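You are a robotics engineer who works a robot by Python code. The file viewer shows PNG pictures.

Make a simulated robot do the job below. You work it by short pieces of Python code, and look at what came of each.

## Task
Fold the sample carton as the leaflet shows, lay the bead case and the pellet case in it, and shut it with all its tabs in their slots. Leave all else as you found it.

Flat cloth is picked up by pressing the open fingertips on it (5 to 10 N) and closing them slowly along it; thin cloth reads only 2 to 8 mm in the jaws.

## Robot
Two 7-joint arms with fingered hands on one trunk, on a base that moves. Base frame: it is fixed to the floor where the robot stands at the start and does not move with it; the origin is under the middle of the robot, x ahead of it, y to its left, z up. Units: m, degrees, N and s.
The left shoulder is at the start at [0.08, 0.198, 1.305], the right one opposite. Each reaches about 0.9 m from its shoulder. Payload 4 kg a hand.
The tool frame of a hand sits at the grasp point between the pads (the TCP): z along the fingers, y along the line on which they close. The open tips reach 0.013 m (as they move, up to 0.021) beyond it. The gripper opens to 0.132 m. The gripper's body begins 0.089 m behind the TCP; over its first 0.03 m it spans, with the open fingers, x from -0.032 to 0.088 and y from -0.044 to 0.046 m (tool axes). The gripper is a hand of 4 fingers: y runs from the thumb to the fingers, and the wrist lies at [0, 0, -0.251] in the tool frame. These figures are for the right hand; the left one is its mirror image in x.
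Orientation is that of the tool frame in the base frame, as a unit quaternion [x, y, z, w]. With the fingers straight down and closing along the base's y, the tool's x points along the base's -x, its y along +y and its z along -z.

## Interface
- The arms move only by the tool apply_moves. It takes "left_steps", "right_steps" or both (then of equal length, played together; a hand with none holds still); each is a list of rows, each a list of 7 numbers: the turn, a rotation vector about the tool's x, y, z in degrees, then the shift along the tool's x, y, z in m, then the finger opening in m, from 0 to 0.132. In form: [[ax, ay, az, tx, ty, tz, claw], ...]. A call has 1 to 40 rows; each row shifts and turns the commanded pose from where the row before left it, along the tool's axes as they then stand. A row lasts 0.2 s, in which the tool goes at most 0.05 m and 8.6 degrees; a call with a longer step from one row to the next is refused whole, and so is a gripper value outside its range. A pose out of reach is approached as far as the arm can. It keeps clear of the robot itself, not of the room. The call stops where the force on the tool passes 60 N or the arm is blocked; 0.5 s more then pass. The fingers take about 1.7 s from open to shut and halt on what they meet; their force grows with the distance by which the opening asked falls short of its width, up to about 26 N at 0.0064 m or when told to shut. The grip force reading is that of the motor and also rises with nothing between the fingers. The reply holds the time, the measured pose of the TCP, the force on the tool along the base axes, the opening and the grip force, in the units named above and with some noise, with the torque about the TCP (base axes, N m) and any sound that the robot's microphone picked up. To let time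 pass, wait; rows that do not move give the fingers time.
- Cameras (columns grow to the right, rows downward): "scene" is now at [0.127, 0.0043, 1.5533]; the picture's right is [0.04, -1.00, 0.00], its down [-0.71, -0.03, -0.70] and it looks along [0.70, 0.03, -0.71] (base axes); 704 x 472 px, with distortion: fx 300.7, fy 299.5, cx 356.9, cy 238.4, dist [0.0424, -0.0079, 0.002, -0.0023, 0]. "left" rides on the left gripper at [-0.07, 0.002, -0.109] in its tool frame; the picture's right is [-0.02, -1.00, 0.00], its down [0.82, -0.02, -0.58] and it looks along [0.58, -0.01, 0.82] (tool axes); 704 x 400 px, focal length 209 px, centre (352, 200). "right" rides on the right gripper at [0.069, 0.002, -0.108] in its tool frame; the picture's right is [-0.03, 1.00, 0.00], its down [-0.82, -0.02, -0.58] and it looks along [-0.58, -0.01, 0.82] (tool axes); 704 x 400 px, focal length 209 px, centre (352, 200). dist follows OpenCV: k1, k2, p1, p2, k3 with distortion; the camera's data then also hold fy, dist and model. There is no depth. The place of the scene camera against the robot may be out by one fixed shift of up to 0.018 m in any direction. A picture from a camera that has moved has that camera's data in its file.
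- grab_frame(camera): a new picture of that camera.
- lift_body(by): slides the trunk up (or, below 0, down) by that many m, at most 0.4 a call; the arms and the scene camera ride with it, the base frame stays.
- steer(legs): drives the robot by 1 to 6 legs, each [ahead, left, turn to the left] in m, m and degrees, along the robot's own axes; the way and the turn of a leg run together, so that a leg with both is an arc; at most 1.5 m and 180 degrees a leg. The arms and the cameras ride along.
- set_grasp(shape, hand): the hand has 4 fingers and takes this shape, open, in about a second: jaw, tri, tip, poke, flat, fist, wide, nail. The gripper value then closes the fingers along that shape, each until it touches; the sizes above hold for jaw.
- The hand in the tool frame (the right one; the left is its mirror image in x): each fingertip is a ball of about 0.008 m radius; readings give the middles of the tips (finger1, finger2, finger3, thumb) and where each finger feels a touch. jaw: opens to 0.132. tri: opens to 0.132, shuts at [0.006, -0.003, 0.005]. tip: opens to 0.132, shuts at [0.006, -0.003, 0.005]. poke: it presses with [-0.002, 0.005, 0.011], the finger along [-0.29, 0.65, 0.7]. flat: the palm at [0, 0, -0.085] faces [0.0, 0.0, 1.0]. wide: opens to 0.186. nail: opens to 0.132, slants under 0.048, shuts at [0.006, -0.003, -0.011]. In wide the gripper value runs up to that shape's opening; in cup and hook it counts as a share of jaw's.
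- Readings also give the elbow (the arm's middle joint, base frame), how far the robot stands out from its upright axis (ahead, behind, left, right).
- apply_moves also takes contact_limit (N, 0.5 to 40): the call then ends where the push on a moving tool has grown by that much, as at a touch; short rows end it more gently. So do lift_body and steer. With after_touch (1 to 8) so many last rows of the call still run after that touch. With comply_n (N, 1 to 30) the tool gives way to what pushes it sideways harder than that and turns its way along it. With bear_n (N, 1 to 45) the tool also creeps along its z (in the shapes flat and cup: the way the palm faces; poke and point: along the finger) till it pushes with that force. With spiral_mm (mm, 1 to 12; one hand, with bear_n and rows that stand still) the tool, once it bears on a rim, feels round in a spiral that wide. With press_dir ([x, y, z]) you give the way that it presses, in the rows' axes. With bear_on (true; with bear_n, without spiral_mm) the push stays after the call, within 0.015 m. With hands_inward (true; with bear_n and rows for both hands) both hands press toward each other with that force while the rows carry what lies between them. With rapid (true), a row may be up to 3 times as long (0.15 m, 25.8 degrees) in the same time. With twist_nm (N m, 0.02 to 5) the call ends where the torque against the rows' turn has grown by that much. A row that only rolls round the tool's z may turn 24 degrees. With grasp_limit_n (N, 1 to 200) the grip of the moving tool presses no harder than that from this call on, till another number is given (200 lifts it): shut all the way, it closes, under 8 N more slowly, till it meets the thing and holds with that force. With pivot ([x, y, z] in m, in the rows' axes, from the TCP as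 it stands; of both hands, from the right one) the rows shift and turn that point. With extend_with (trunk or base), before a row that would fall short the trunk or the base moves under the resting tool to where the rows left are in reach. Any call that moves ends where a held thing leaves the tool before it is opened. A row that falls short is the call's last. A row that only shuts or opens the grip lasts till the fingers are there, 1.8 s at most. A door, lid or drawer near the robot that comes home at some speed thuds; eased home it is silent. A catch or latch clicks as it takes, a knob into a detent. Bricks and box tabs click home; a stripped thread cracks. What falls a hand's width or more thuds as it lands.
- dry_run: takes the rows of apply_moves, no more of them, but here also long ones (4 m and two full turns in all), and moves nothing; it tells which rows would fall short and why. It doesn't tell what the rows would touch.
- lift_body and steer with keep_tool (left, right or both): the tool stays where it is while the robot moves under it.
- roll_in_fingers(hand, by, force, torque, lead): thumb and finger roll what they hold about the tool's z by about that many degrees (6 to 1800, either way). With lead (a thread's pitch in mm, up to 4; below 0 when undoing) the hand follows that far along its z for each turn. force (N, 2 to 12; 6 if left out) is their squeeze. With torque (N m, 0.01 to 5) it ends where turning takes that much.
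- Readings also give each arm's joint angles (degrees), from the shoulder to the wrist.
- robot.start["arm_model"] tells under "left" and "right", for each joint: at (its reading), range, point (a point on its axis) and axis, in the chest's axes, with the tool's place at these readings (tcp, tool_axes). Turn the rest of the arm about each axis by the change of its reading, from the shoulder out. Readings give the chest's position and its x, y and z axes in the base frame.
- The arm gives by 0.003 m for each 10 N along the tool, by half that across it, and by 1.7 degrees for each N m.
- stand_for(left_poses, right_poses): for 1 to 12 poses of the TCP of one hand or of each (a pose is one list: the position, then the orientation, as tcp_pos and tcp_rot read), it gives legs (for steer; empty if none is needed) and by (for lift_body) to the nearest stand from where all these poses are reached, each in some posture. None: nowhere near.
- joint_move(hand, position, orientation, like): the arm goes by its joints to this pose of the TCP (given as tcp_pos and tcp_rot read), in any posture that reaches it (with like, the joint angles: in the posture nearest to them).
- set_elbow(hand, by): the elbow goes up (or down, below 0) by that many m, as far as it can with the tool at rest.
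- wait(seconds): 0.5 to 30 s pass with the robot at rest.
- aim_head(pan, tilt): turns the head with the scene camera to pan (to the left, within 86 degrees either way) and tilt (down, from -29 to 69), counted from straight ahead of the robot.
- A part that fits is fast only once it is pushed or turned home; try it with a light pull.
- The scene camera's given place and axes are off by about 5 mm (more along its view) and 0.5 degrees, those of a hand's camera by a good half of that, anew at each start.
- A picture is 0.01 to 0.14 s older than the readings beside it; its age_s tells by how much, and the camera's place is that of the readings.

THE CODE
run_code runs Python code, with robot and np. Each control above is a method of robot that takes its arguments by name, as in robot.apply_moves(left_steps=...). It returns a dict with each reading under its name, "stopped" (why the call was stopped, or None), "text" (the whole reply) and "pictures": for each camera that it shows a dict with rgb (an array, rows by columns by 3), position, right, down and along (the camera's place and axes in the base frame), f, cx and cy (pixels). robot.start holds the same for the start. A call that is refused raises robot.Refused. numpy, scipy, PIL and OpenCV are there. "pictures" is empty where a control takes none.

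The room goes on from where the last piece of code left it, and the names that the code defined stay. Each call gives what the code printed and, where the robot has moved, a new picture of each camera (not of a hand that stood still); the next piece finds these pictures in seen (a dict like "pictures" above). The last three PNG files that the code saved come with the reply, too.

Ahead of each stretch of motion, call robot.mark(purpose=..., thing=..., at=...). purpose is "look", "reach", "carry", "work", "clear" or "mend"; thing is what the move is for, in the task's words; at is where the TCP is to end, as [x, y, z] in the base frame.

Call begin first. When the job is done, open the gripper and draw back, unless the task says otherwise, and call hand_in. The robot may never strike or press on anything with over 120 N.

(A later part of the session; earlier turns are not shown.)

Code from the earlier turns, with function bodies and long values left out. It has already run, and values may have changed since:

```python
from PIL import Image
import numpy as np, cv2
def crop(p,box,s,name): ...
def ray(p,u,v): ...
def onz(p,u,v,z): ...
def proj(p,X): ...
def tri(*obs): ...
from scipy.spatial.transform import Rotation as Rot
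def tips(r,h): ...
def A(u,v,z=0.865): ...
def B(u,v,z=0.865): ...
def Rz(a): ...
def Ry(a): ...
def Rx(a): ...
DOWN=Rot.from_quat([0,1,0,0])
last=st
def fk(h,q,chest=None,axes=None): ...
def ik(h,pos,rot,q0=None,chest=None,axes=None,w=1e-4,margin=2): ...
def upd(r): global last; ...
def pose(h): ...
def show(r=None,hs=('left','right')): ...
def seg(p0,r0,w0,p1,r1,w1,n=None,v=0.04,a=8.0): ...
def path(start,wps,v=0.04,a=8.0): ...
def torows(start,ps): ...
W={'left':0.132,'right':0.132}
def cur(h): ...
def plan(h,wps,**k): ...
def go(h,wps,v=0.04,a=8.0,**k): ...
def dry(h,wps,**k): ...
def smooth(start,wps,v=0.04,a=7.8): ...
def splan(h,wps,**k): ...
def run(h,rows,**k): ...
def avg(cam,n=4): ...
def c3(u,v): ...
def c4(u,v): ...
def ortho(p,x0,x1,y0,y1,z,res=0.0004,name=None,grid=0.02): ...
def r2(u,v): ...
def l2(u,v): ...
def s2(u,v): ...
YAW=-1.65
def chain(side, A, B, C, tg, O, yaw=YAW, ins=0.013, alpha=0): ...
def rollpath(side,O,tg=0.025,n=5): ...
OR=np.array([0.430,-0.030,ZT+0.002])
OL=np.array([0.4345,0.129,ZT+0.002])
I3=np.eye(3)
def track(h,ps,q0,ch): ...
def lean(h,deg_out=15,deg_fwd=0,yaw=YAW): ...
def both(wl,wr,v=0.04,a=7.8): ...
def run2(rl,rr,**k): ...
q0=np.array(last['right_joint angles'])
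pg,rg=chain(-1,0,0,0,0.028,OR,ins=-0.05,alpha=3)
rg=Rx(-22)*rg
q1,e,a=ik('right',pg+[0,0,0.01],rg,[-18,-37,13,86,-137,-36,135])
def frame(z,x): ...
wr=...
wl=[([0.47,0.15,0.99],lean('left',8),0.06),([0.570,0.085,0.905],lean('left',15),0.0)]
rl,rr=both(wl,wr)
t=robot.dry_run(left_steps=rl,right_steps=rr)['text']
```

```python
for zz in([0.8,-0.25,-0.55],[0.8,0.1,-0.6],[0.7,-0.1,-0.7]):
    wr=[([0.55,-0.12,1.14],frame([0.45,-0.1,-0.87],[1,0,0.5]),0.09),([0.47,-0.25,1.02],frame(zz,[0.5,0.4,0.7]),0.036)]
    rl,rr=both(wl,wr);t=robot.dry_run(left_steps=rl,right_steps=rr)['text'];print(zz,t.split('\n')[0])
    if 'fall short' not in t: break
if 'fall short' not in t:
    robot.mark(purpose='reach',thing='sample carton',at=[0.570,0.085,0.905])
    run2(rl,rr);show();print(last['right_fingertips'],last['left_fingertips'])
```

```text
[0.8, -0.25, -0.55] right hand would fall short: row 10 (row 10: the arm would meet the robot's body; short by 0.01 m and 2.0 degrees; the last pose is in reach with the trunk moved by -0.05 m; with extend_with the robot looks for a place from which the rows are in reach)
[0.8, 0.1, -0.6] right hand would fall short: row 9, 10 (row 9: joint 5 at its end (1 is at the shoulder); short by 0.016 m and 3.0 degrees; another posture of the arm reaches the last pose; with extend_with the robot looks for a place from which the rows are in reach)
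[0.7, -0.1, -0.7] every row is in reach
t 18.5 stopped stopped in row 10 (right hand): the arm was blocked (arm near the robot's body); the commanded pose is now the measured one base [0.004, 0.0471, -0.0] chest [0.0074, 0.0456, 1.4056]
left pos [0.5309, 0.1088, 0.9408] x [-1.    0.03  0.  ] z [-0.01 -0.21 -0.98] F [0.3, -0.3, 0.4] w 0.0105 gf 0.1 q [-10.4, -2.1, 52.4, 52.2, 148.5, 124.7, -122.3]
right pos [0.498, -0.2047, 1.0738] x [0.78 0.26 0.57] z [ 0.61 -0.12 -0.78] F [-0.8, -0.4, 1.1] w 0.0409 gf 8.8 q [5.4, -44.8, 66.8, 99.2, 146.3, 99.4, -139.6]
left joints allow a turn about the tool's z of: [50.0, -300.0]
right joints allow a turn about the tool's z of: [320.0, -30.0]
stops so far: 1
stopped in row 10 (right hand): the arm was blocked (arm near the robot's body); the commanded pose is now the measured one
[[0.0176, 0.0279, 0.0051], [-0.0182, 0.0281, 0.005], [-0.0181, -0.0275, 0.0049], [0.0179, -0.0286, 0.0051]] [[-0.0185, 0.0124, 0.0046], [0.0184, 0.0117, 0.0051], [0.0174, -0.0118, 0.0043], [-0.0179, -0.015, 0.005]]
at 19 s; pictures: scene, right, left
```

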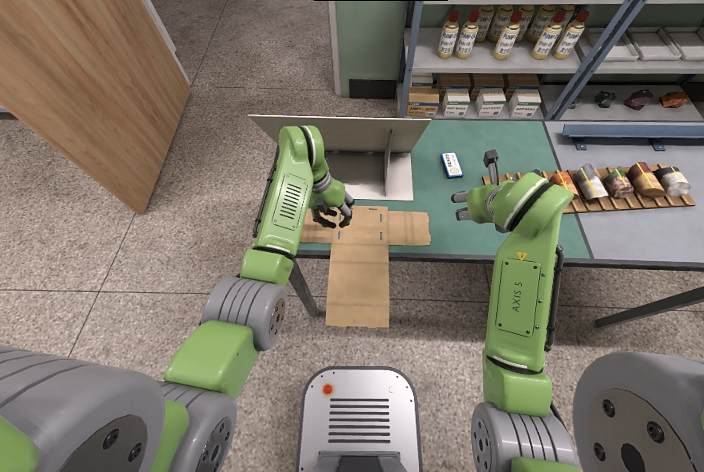

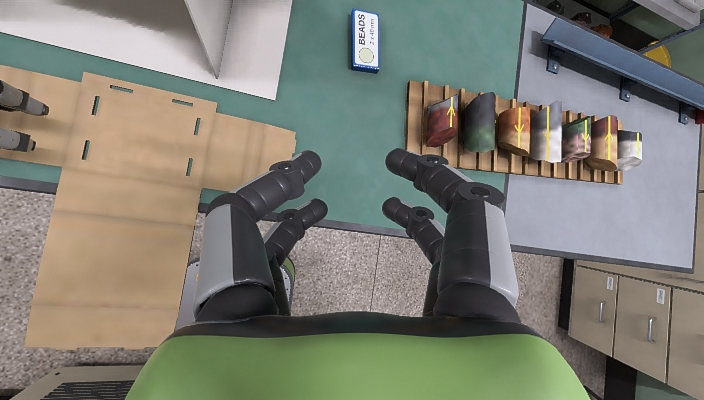

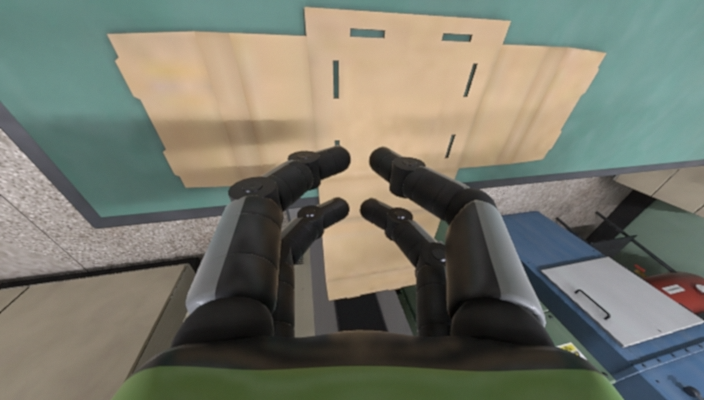

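```python
W['right']=0.041;W['left']=0.0105
R5,L5,S5=seen['right'],seen['left'],seen['scene']
def toolplane(p,h,x,name,res=0.0002):
    pos,r=pose(h)
    ys=np.arange(-0.1,0.1,res);zs=np.arange(0.03,-0.11,-res);Y,Z=np.meshgrid(ys,zs)
    Q=pos+r.apply(np.stack([np.full_like(Y,x),Y,Z],-1).reshape(-1,3))
    m=proj(p,Q).reshape(*Y.shape,2).astype(np.float32)
    im=cv2.remap(p['rgb'],m[...,0],m[...,1],cv2.INTER_CUBIC)
    im=(255*(im/255.)**0.6).astype(np.uint8)
    for y in np.arange(-0.1,0.1,0.01):
        u=int(round((y+0.1)/res));cv2.line(im,(u,0),(u,im.shape[0]),(255,255,0) if abs(y)<1e-6 else (255,120,120),1) if round(y*100)%2==0 else None
    for z in np.arange(-0.1,0.03,0.02):
        v=int(round((0.03-z)/res));cv2.line(im,(0,v),(im.shape[1],v),(255,255,0) if abs(z)<1e-6 else (255,120,120),1)
    Image.fromarray(im).save(name)
toolplane(R5,'right',0.018,'a.png');toolplane(L5,'left',-0.018,'b.png')
ortho(L5,0.44,0.66,-0.18,0.27,0.8615,res=0.00035,name='c.png')
for cam,q0 in((180,[0,-10,50,50,140,120,-130]),(0,[0,-10,50,50,140,120,40])):
    for tilt,P_ in((-40,[0.55,-0.13,0.92]),(0,[0.55,-0.145,0.87]),(0,[0.55,-0.03,0.96]),(30,[0.55,-0.02,0.95]),(60,[0.55,-0.03,0.93])):
        q,e,a=ik('right',np.array(P_),Rx(-tilt)*Rz(cam)*DOWN,q0);print(cam,tilt,q.round(0),round(e,3),round(a,1))
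```

```text
180 -40 [  16.   32.  -12.   78.  162.  140. -152.] 0.01 4.6
180 0 [  -1.    4.   43.   45.  144.  112. -126.] 0.0 0.0
180 0 [ -15.    4.   54.   45.  134.  129. -122.] 0.0 0.0
180 30 [ -29.   21.   41.   28.  105.  132. -113.] 0.0 0.0
180 60 [-36.  59. -12.  19.  89. 127. -94.] 0.01 3.6
0 -40 [ 16.  32. -12.  78. 162. 140.  28.] 0.01 4.6
0 0 [ -1.   4.  42.  46. 143. 112.  54.] 0.0 0.0
0 0 [-15.   5.  52.  46. 133. 130.  58.] 0.0 0.0
0 30 [-29.  21.  40.  30. 104. 133.  67.] 0.0 0.0
0 60 [-36.  59. -12.  19.  89. 127.  86.] 0.01 3.6
at 19 s; pictures: a.png, b.png, c.png
```

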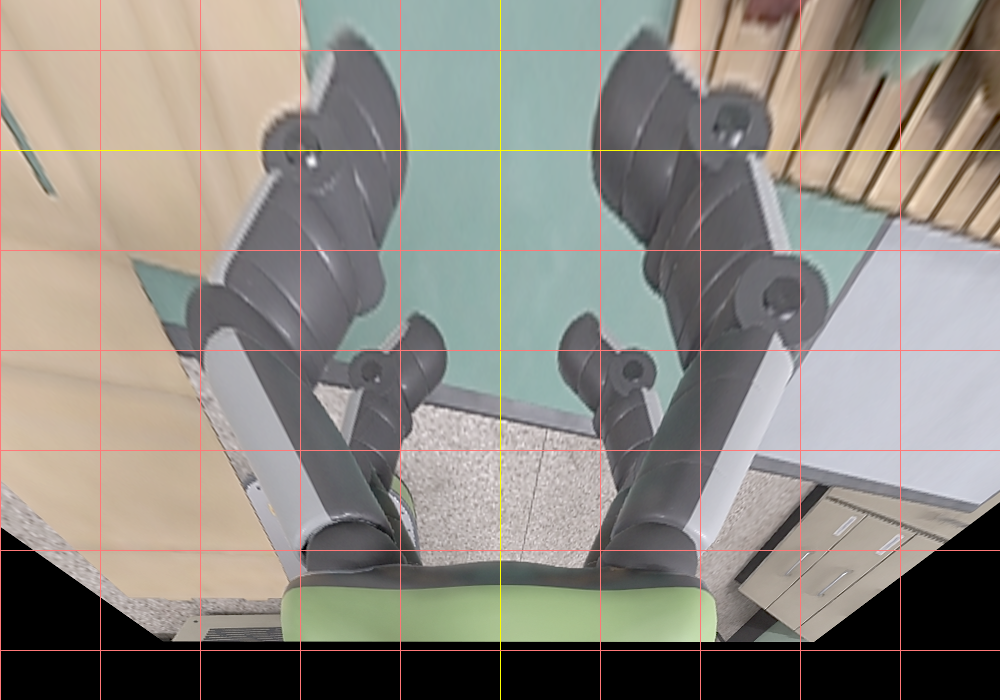

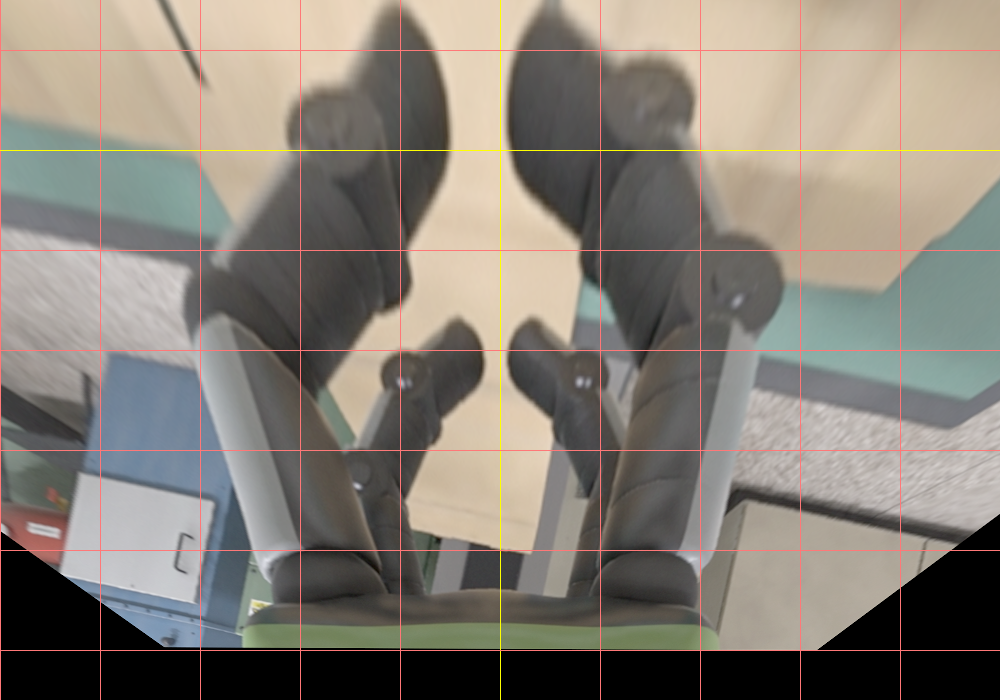

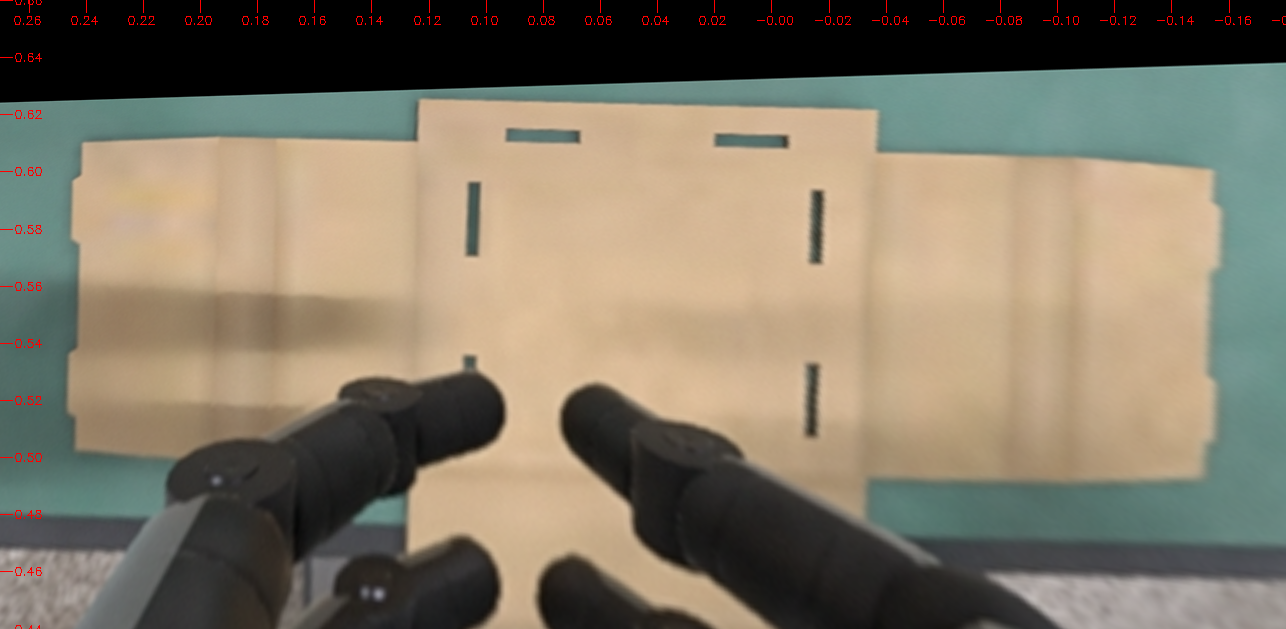

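```python
robot.mark(purpose='reach',thing='sample carton',at=[0.549,-0.138,0.895])
upd(robot.set_grasp(shape='nail',hand='right'));W['right']=last['right_grip_width'];print(W,last['right_fingertips'])
def RH(tilt,yaw=YAW): return Rz(yaw)*Rx(-tilt)*Rz(180)*DOWN   # right hand, camera ahead, tilt>0: wrist toward +y
wr=[([0.549,-0.138,0.895],RH(0),0.044)]
wl=[([0.560,0.088,0.888],lean('left',25),0.0)]
rl,rr=both(wl,wr,v=0.03,a=6);t=robot.dry_run(left_steps=rl,right_steps=rr)['text'];print(len(rl),t.split('\n')[0])
if 'fall short' not in t:
    run2(rl,rr);show();print(last['right_fingertips'],last['left_fingertips'])
    R6=avg('right',3);toolplane(R6,'right',0.018,'a.png');crop(R6,(200,40,520,280),4,'b.png')
```

```text
{'left': 0.0105, 'right': 0.1204} [[0.0181, 0.0718, 0.0052], [-0.0185, 0.0717, 0.005], [-0.0169, -0.0723, 0.005], [0.0173, -0.0713, 0.0063]]
7 left hand would fall short: row 7 (row 7: joint 5 at its end (1 is at the shoulder); short by 0.006 m and 1.0 degrees; another posture of the arm reaches the last pose; with extend_with the robot looks for a place from which the rows are in reach)
at 20 s; pictures: scene, right, left
```

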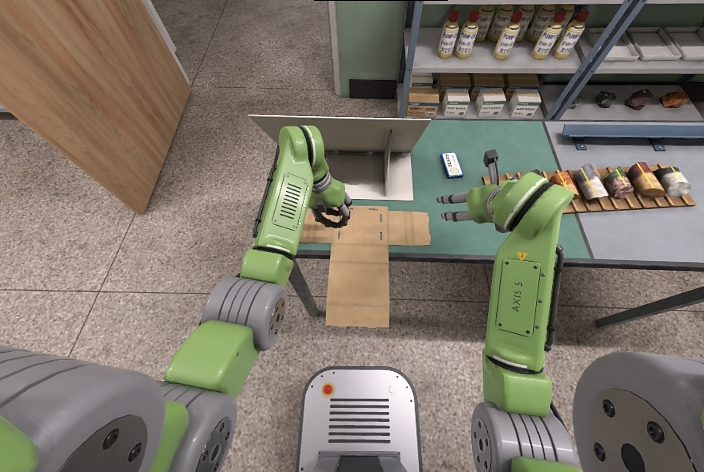

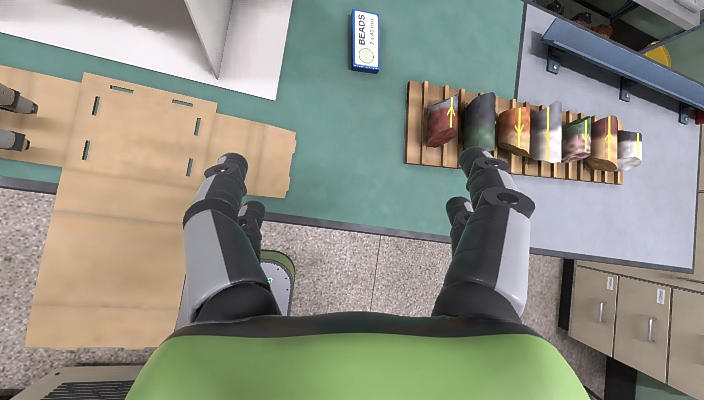

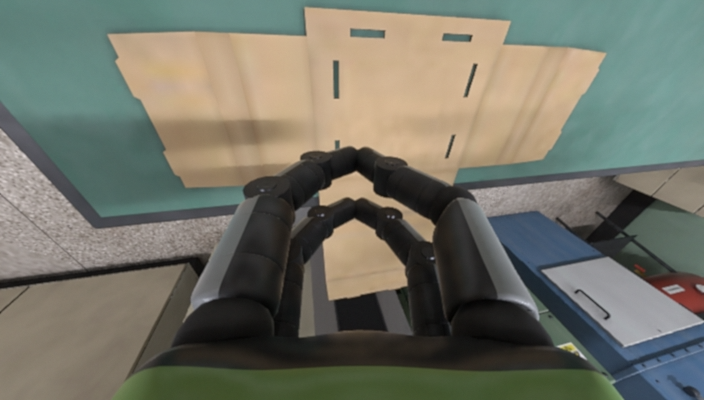

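```python
W['left']=0.0;W['right']=0.12
wr=[([0.549,-0.138,0.895],RH(0),0.044)]
wl=[([0.560,0.088,0.888],lean('left',18),0.0)]
rl,rr=both(wl,wr,v=0.025,a=5);t=robot.dry_run(left_steps=rl,right_steps=rr)['text'];print(len(rl),t.split('\n')[0])
if 'fall short' not in t:
    run2(rl,rr);show();print(last['right_fingertips'],last['left_fingertips'])
    R6=avg('right',3);toolplane(R6,'right',0.018,'a.png');crop(R6,(200,40,520,280),4,'b.png')
```

```text
9 every row is in reach
t 22.2 stopped None base [0.004, 0.0471, -0.0] chest [0.0093, 0.0451, 1.4045]
left pos [0.5593, 0.0874, 0.8883] x [-1.    0.03 -0.  ] z [-0.01 -0.31 -0.95] F [0.4, -0.5, 0.2] w 0.0 gf 25.8 q [-9.3, 8.8, 38.1, 45.7, 162.8, 109.3, -117.3]
right pos [0.5487, -0.1381, 0.8946] x [ 1.   -0.02  0.  ] z [-0. -0. -1.] F [-0.4, -0.7, -0.1] w 0.0433 gf 0.0 q [-1.9, 0.4, 49.9, 44.6, 141.0, 116.4, -125.7]
left joints allow a turn about the tool's z of: [50.0, -290.0]
right joints allow a turn about the tool's z of: [300.0, -50.0]
stops so far: 1
[[0.0185, 0.0262, -0.0122], [-0.0186, 0.0266, -0.0118], [-0.018, -0.026, -0.0119], [0.0178, -0.0306, -0.0063]] [[-0.0175, 0.0033, 0.0049], [0.0182, 0.0047, 0.0045], [0.0182, -0.0055, 0.0048], [-0.0181, -0.0058, 0.0041]]
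at 22 s; pictures: scene, right, left, a.png, b.png
```

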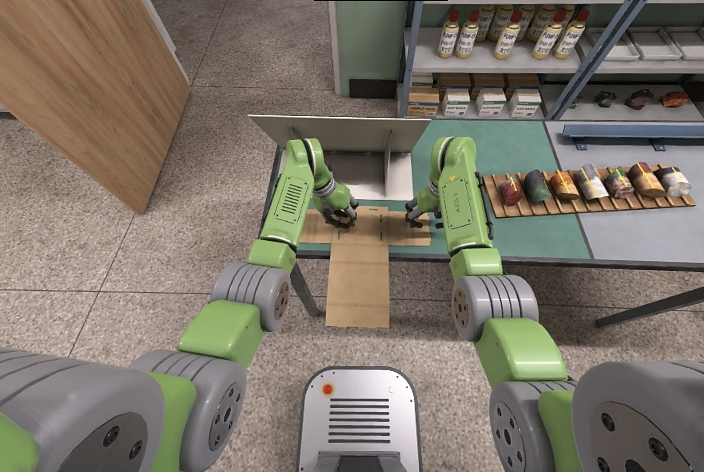

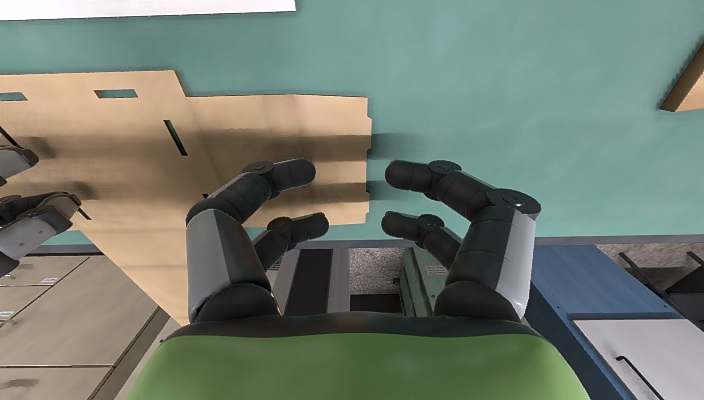

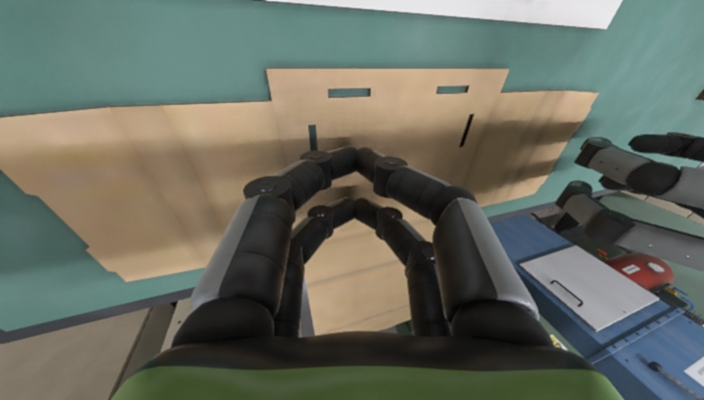

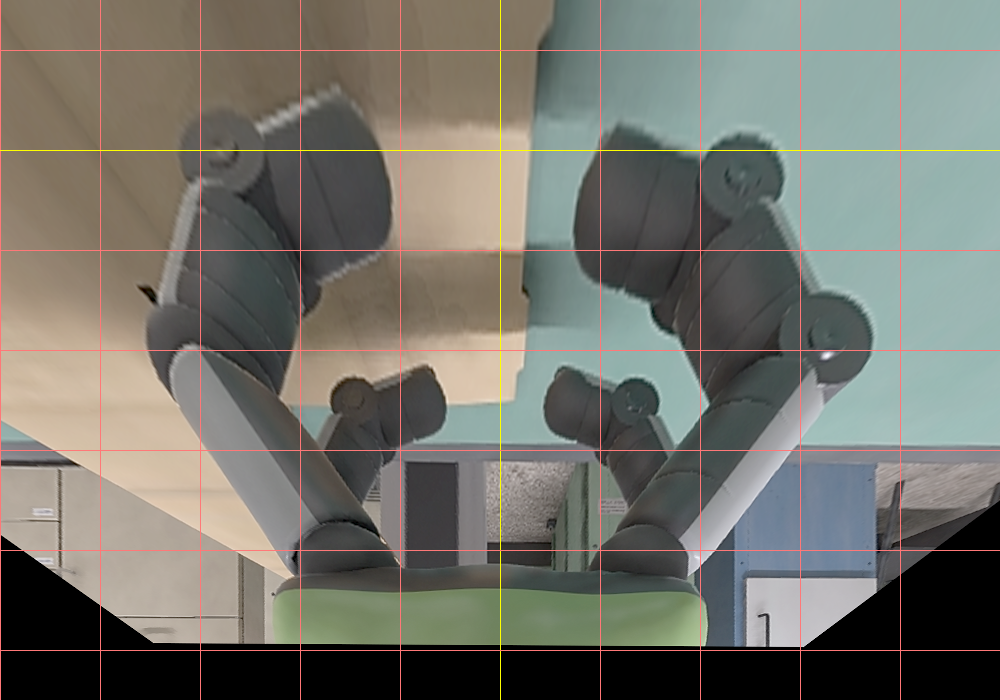

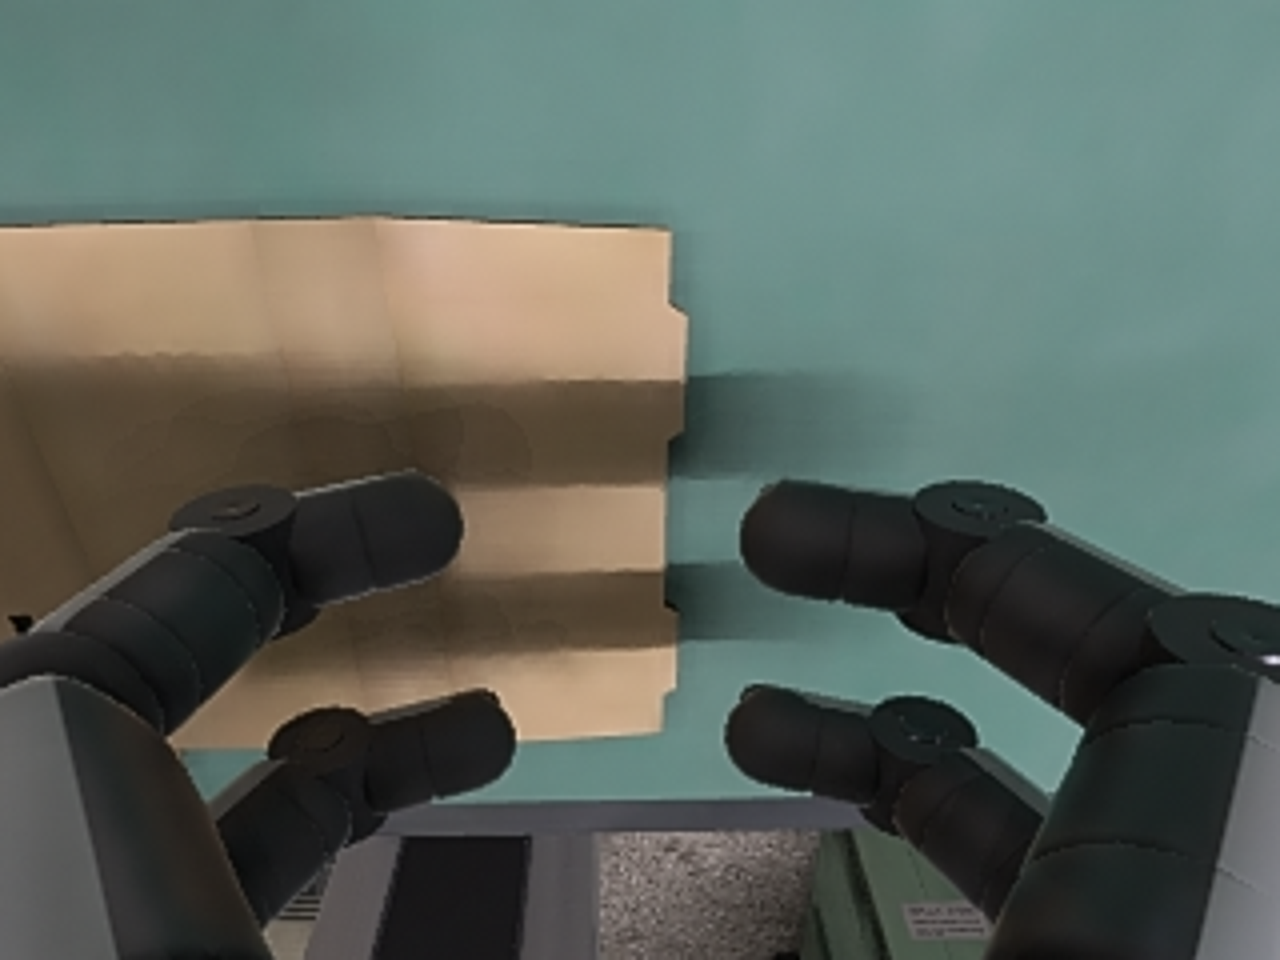

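```python
robot.mark(purpose='work',thing='sample carton',at=[0.559,0.088,0.872])
pl,rl_=pose('left')
r=go('left',[([pl[0],pl[1],0.862],None,0.0,8)],contact_limit=3);show(hs=['left']);print(tips(last,'left'))
dn=list(map(float,pose('left')[1].inv().apply([0,0,-1])))
r=upd(robot.apply_moves(left_steps=[[0,0,0,0,0,0,0]]*4,bear_n=9,press_dir=dn,bear_on=True));show();print(tips(last,'left'));print(last['right_fingertips'])
R6=avg('right',4);L6=avg('left',4)
def gam(p,g=0.55): return (255*(p['rgb']/255.)**g).astype(np.uint8)
crop(gam(R6),(270,145,450,255),7,'a.png');crop(gam(L6),(530,110,704,250),7,'b.png')
```

```text
t 23.7 stopped stopped in row 5 (left hand): the force on the tool changed by as much as was asked; the commanded pose now lies on the row's line, as far along as the tool got base [0.004, 0.0471, -0.0] chest [0.0093, 0.0458, 1.4042]
left pos [0.56, 0.087, 0.8779] x [-1.    0.03 -0.  ] z [-0.01 -0.31 -0.95] F [0.6, 0.2, 0.5] w 0.0 gf 26.2 q [-9.3, 9.7, 36.4, 44.9, 163.9, 107.1, -116.7]
left joints allow a turn about the tool's z of: [50.0, -290.0]
stops so far: 1
stopped in row 5 (left hand): the force on the tool changed by as much as was asked; the commanded pose now lies on the row's line, as far along as the tool got
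[[0.5776 0.0881 0.8723]
 [0.5423 0.0902 0.872 ]
 [0.5416 0.0808 0.875 ]
 [0.5779 0.0797 0.8759]]
t 24.6 stopped None base [0.004, 0.0471, -0.0] chest [0.0073, 0.045, 1.4052]
left pos [0.5594, 0.0893, 0.8765] x [-1.    0.03 -0.  ] z [-0.   -0.31 -0.95] F [-3.6, 1.3, 10.8] w 0.0 gf 26.1 q [-9.1, 10.2, 35.8, 44.5, 164.3, 106.6, -116.7]
right pos [0.5489, -0.1372, 0.8943] x [ 1.   -0.02  0.  ] z [ 0. -0. -1.] F [-0.5, 0.6, 0.2] w 0.043 gf 0.0 q [-1.9, 0.7, 49.6, 44.5, 141.1, 116.2, -125.6]
left_mean force: [-1.94, 0.27, 6.99]
left_still pressing with: 9
right_mean force: [-0.07, -0.13, -0.2]
left joints allow a turn about the tool's z of: [50.0, -290.0]
stops so far: 1
[[0.577  0.0904 0.8709]
 [0.5417 0.0925 0.8706]
 [0.541  0.0831 0.8736]
 [0.5773 0.082  0.8745]]
[[0.0177, 0.03, -0.0107], [-0.0185, 0.0302, -0.0115], [-0.0185, -0.0294, -0.0116], [0.018, -0.0301, -0.0104]]
at 25 s; pictures: scene, left, a.png, b.png
```

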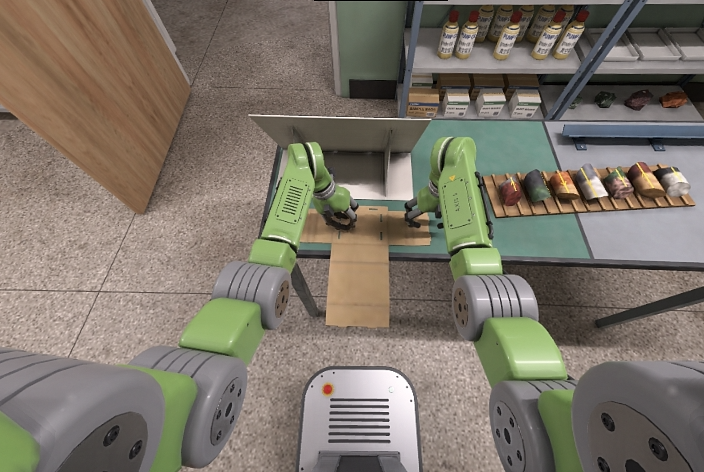

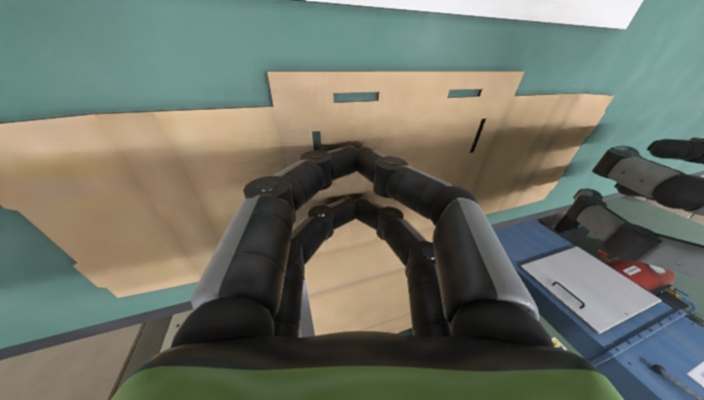

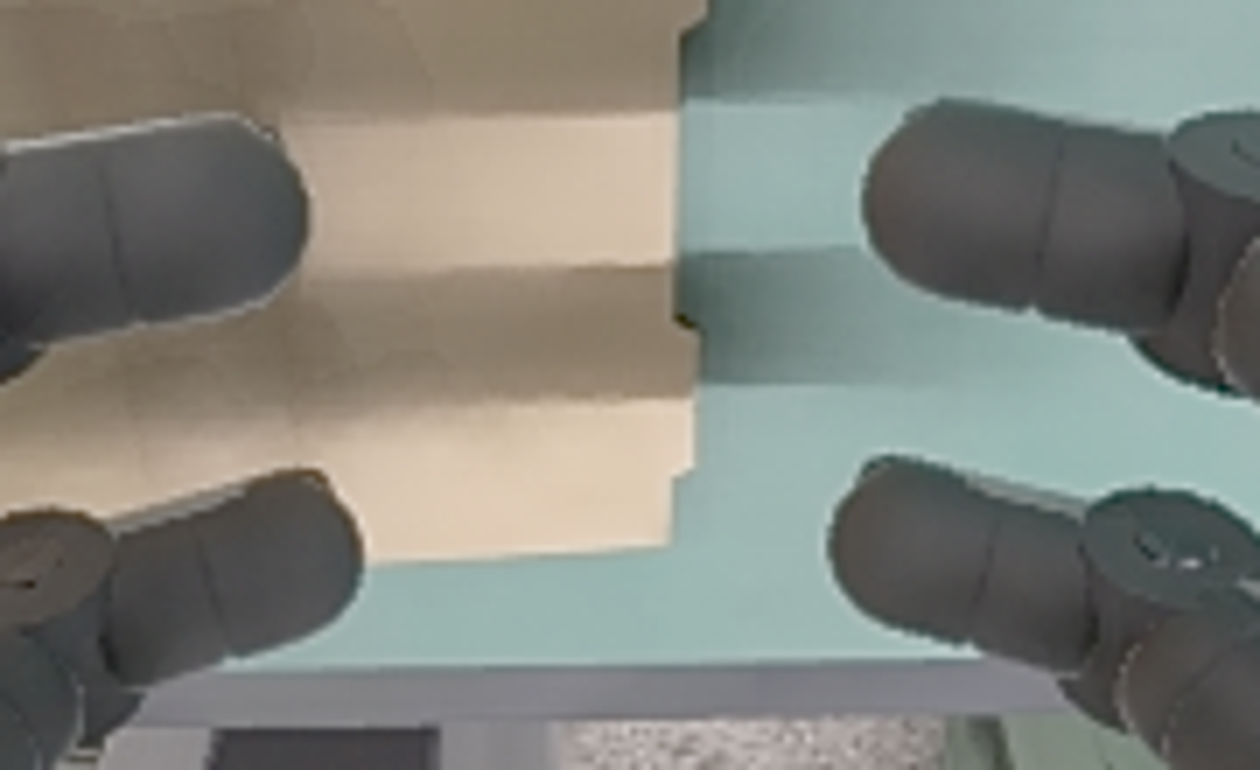

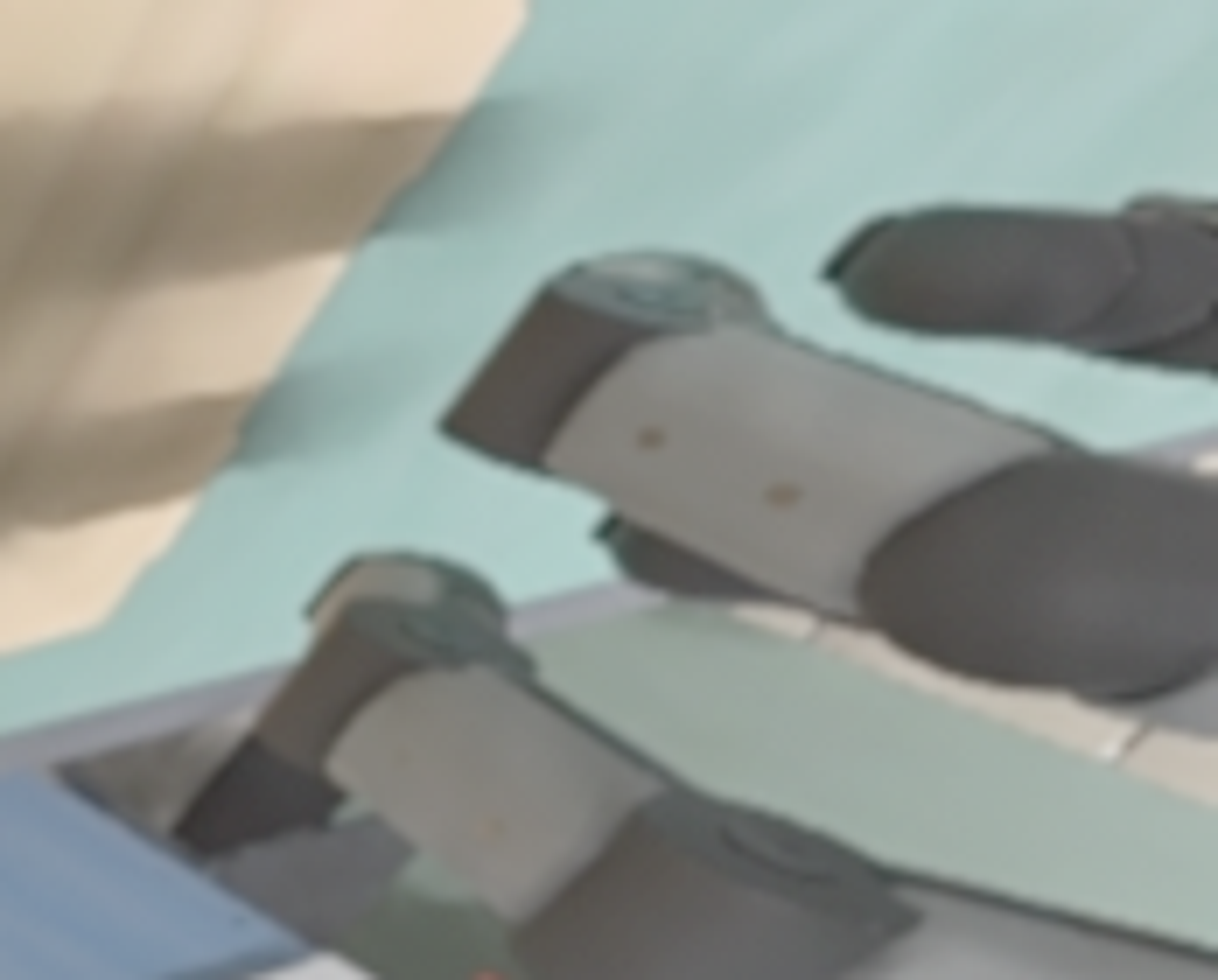

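```python
ZB=0.8635
def c6(u,v,z=ZB): return onz(R6,200+u/4-.5,40+v/4-.5,z)
for n,uv in dict(tipF=(670,231),tipN=(662,731),mid=(665,540),tabF=(686,380),tabN=(678,650),C=(378,218),B=(250,223)).items(): print(n,c6(*uv))
print(onz(R6,186.5,96.5,ZB),onz(R6,175,70,ZB))
robot.mark(purpose='reach',thing='sample carton',at=[0.548,-0.136,0.863])
go('right',[([0.548,-0.136,0.873],RH(-4),0.044,2)])
r=go('right',[([0.548,-0.136,0.855],None,0.044,8)],contact_limit=2);show();print(tips(last,'right'))
p=avg('right',3);crop(gam(p,0.7),(270,110,450,255),7,'a.png')
```

```text
tipF [ 0.5959 -0.1471  0.8635]
tipN [ 0.4952 -0.1445  0.8635]
mid [ 0.5429 -0.1457  0.8635]
tabF [ 0.573  -0.1496  0.8635]
tabN [ 0.5172 -0.1481  0.8635]
C [ 0.5999 -0.103   0.8635]
B [ 0.6001 -0.0835  0.8635]
[ 0.6017 -0.0376  0.8635] [ 0.6154 -0.038   0.8635]
t 27.6 stopped stopped in row 8 (right hand): the force on the tool changed by as much as was asked; the commanded pose now lies on the row's line, as far along as the tool got base [0.004, 0.0471, -0.0] chest [0.0075, 0.0458, 1.4033]
left pos [0.5596, 0.0892, 0.8765] x [-1.    0.03 -0.01] z [-0.   -0.31 -0.95] F [-3.0, 0.9, 8.4] w 0.0 gf 26.0 q [-9.2, 10.7, 34.4, 46.3, 163.7, 107.6, -117.0]
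right pos [0.5475, -0.1359, 0.8582] x [ 1.   -0.03  0.  ] z [ 0.    0.07 -1.  ] F [-0.1, 0.2, 1.4] w 0.0432 gf 0.1 q [0.1, 2.0, 45.8, 41.7, 149.2, 108.4, -123.0]
left_still pressing with: 9
right_touch: [[0.0169, 0.0256, -0.0038], [-0.0206, 0.0264, -0.0026], -, -]
right joints allow a turn about the tool's z of: [300.0, -50.0]
stops so far: 1
stopped in row 8 (right hand): the force on the tool changed by as much as was asked; the commanded pose now lies on the row's line, as far along as the tool got
[[ 0.5643 -0.1671  0.8669]
 [ 0.5281 -0.1662  0.8676]
 [ 0.5299 -0.1068  0.8718]
 [ 0.5664 -0.1071  0.8706]]
at 28 s; pictures: scene, right, a.png
```

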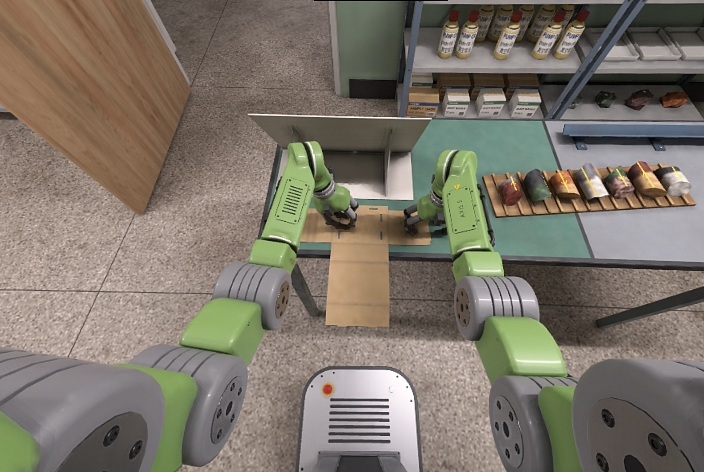

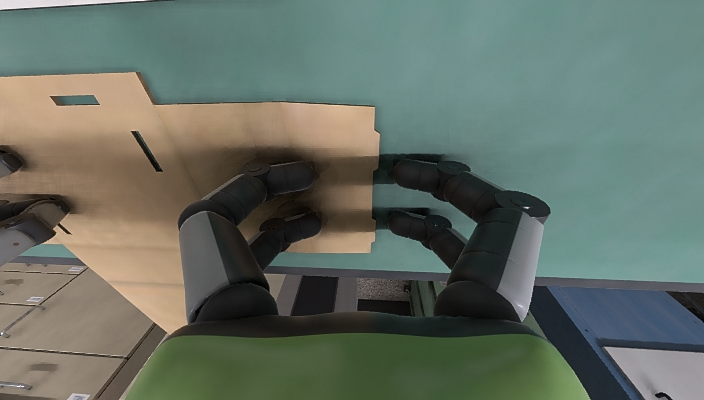

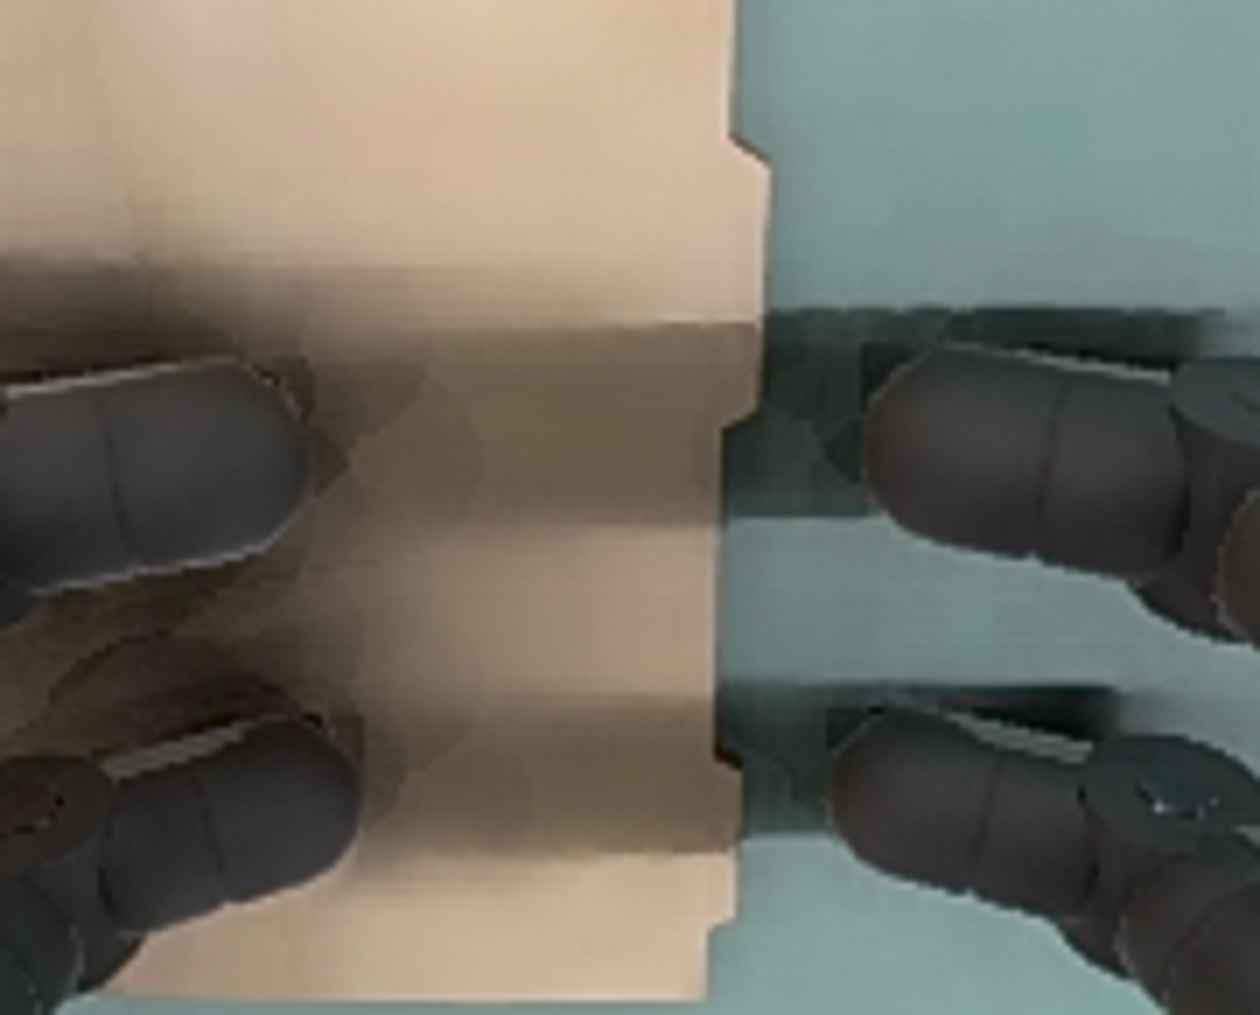

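```python
def wdir(h,d): return list(map(float,pose(h)[1].inv().apply(d)))
def slide(h,d,n,w=None,**k):
    s=wdir(h,np.array(d)/n); w=W[h] if w is None else w
    r=upd(robot.apply_moves(**{h+'_steps':[[0,0,0,*s,w]]*n},**k));W[h]=w;return r
robot.mark(purpose='work',thing='sample carton',at=[0.548,-0.118,0.858])
slide('right',[0.0005,0.018,0],9,bear_n=3,press_dir=wdir('right',[0,0,-1]));show();print(tips(last,'right'))
p=avg('right',3);crop(gam(p,0.7),(270,90,450,255),6,'a.png')
p=avg('left',3);crop(gam(p,0.7),(480,70,704,250),5,'b.png')
```

```text
t 29.9 stopped None base [0.004, 0.047, -0.0] chest [0.0067, 0.0444, 1.4021]
left pos [0.5599, 0.089, 0.8765] x [-1.    0.03 -0.01] z [-0.   -0.31 -0.95] F [-2.6, 3.6, 7.5] w 0.0 gf 25.8 q [-9.1, 10.7, 34.4, 46.3, 163.7, 107.6, -117.0]
right pos [0.5488, -0.1214, 0.8611] x [ 1.   -0.03  0.01] z [ 0.01  0.07 -1.  ] F [1.1, -7.8, 4.3] w 0.0447 gf 0.0 q [-2.0, 2.2, 45.6, 41.9, 148.9, 108.4, -121.0]
left_still pressing with: 9
right_touch: [[0.0189, 0.0288, -0.0043], [-0.021, 0.0294, -0.0026], -, -]
right joints allow a turn about the tool's z of: [290.0, -50.0]
stops so far: 1
[[ 0.5656 -0.1552  0.8688]
 [ 0.5294 -0.1549  0.8688]
 [ 0.5311 -0.0923  0.8745]
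 [ 0.5676 -0.0926  0.8736]]
at 30 s; pictures: scene, right, a.png, b.png
```

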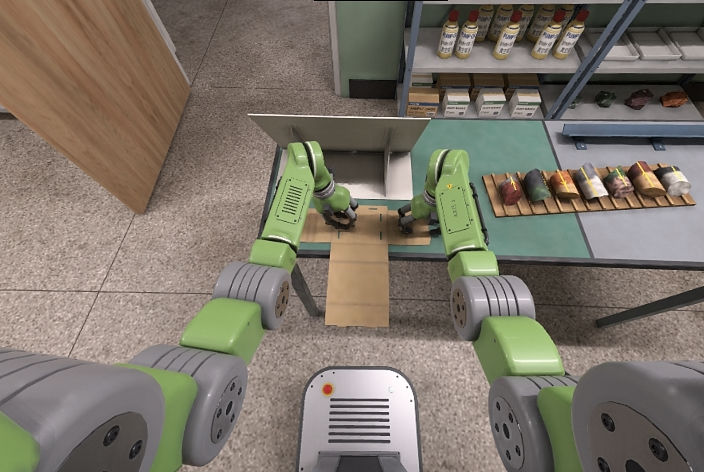

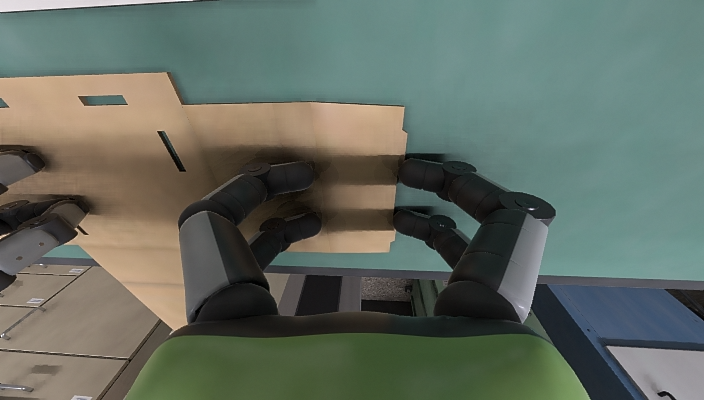

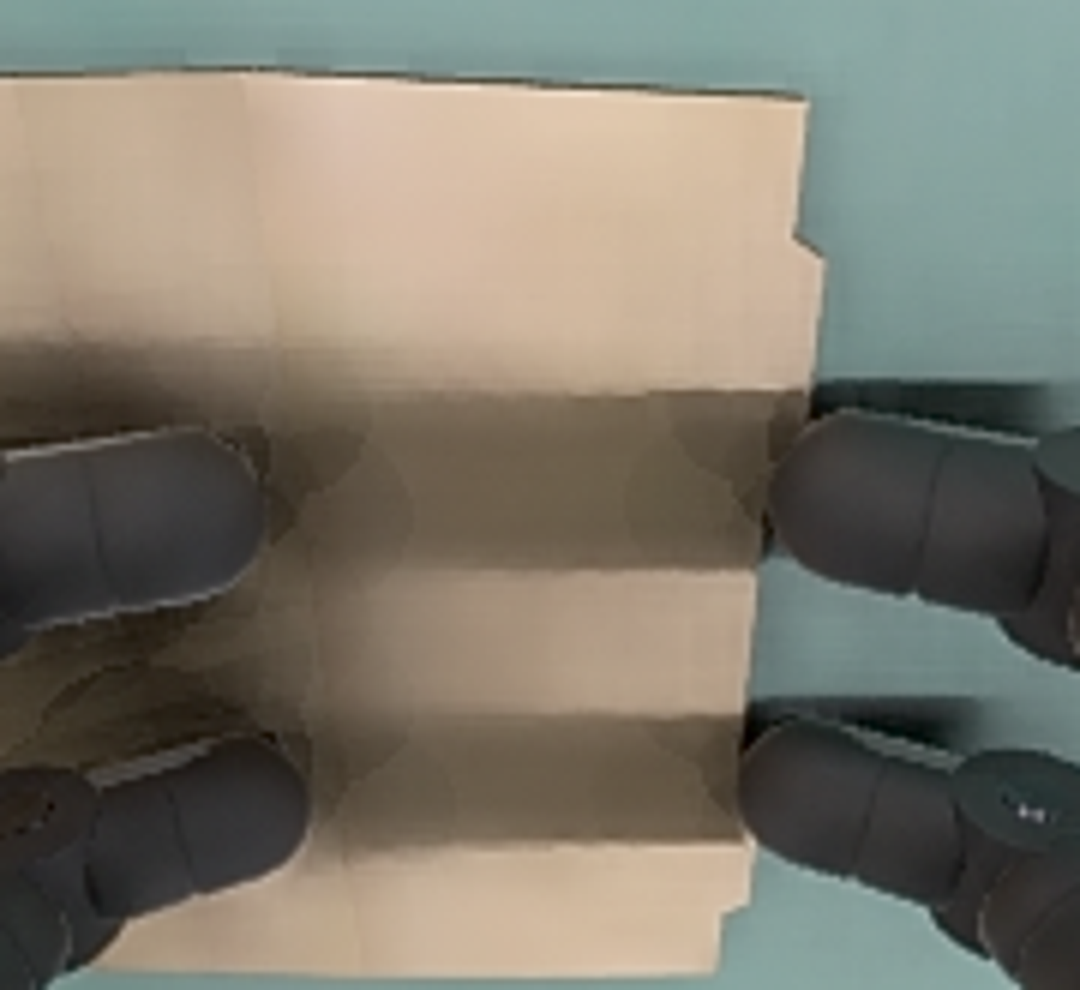

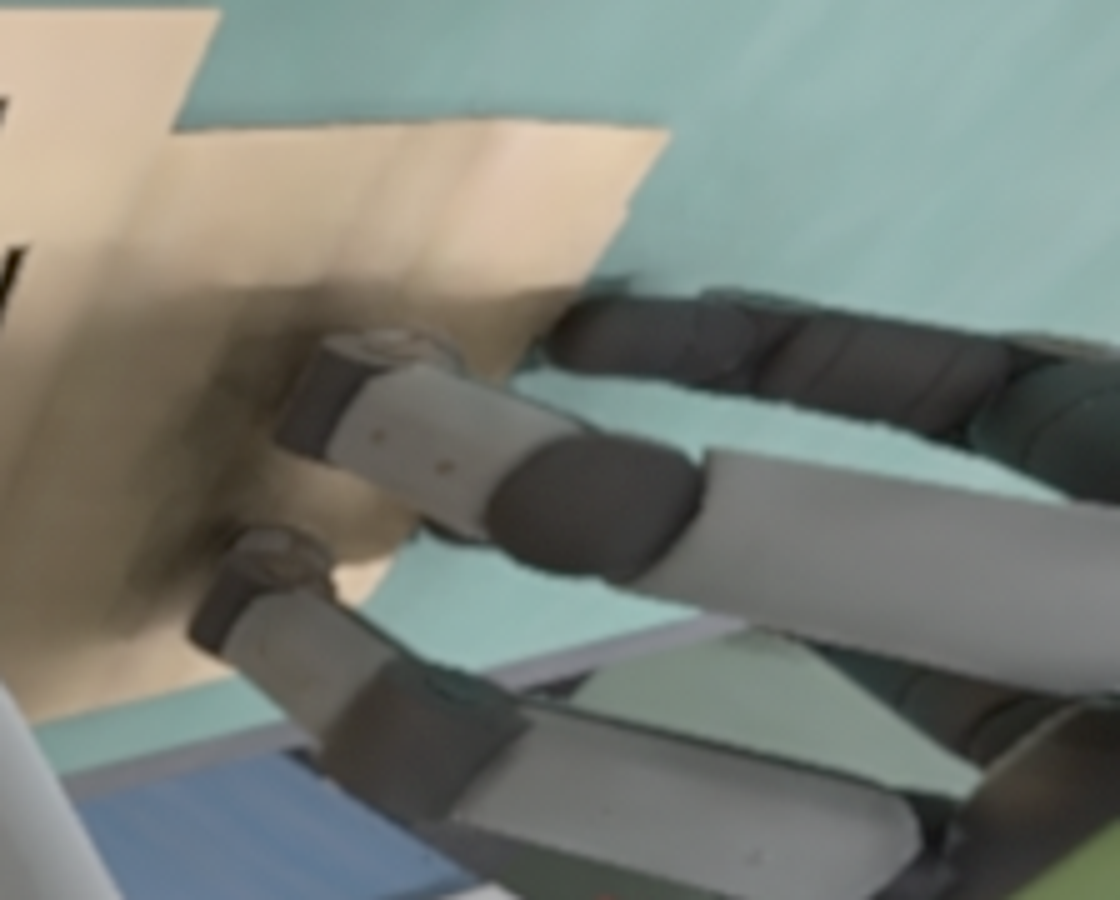

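```python
robot.mark(purpose='work',thing='sample carton',at=[0.548,-0.120,0.879])
slide('right',[0,0.0012,0.018],6);show();print(tips(last,'right'))
p=avg('right',3);crop(gam(p,0.7),(150,50,480,275),3.6,'a.png')
p=avg('left',3);crop(gam(p,0.7),(480,70,704,250),5,'b.png')
```

```text
t 31.6 stopped None base [0.004, 0.0471, -0.0] chest [0.0075, 0.0447, 1.4028]
left pos [0.5626, 0.0876, 0.8769] x [-1.    0.03 -0.01] z [-0.   -0.31 -0.95] F [0.1, 2.8, 7.6] w 0.0 gf 25.7 q [-9.1, 10.6, 34.5, 46.5, 163.6, 107.6, -117.0]
right pos [0.5489, -0.1184, 0.875] x [ 1.   -0.03  0.  ] z [ 0.01  0.07 -1.  ] F [-0.1, -6.2, 0.0] w 0.0431 gf 0.0 q [-2.0, 0.9, 48.4, 42.9, 147.6, 111.6, -122.3]
left_still pressing with: 9
right_touch: [[0.0205, 0.0255, -0.0032], [-0.0238, 0.0253, -0.0036], -, -]
right joints allow a turn about the tool's z of: [300.0, -50.0]
stops so far: 1
[[ 0.5663 -0.1481  0.8844]
 [ 0.5299 -0.1478  0.885 ]
 [ 0.5312 -0.0893  0.8885]
 [ 0.5677 -0.0897  0.8876]]
at 32 s; pictures: scene, right, a.png, b.png
```

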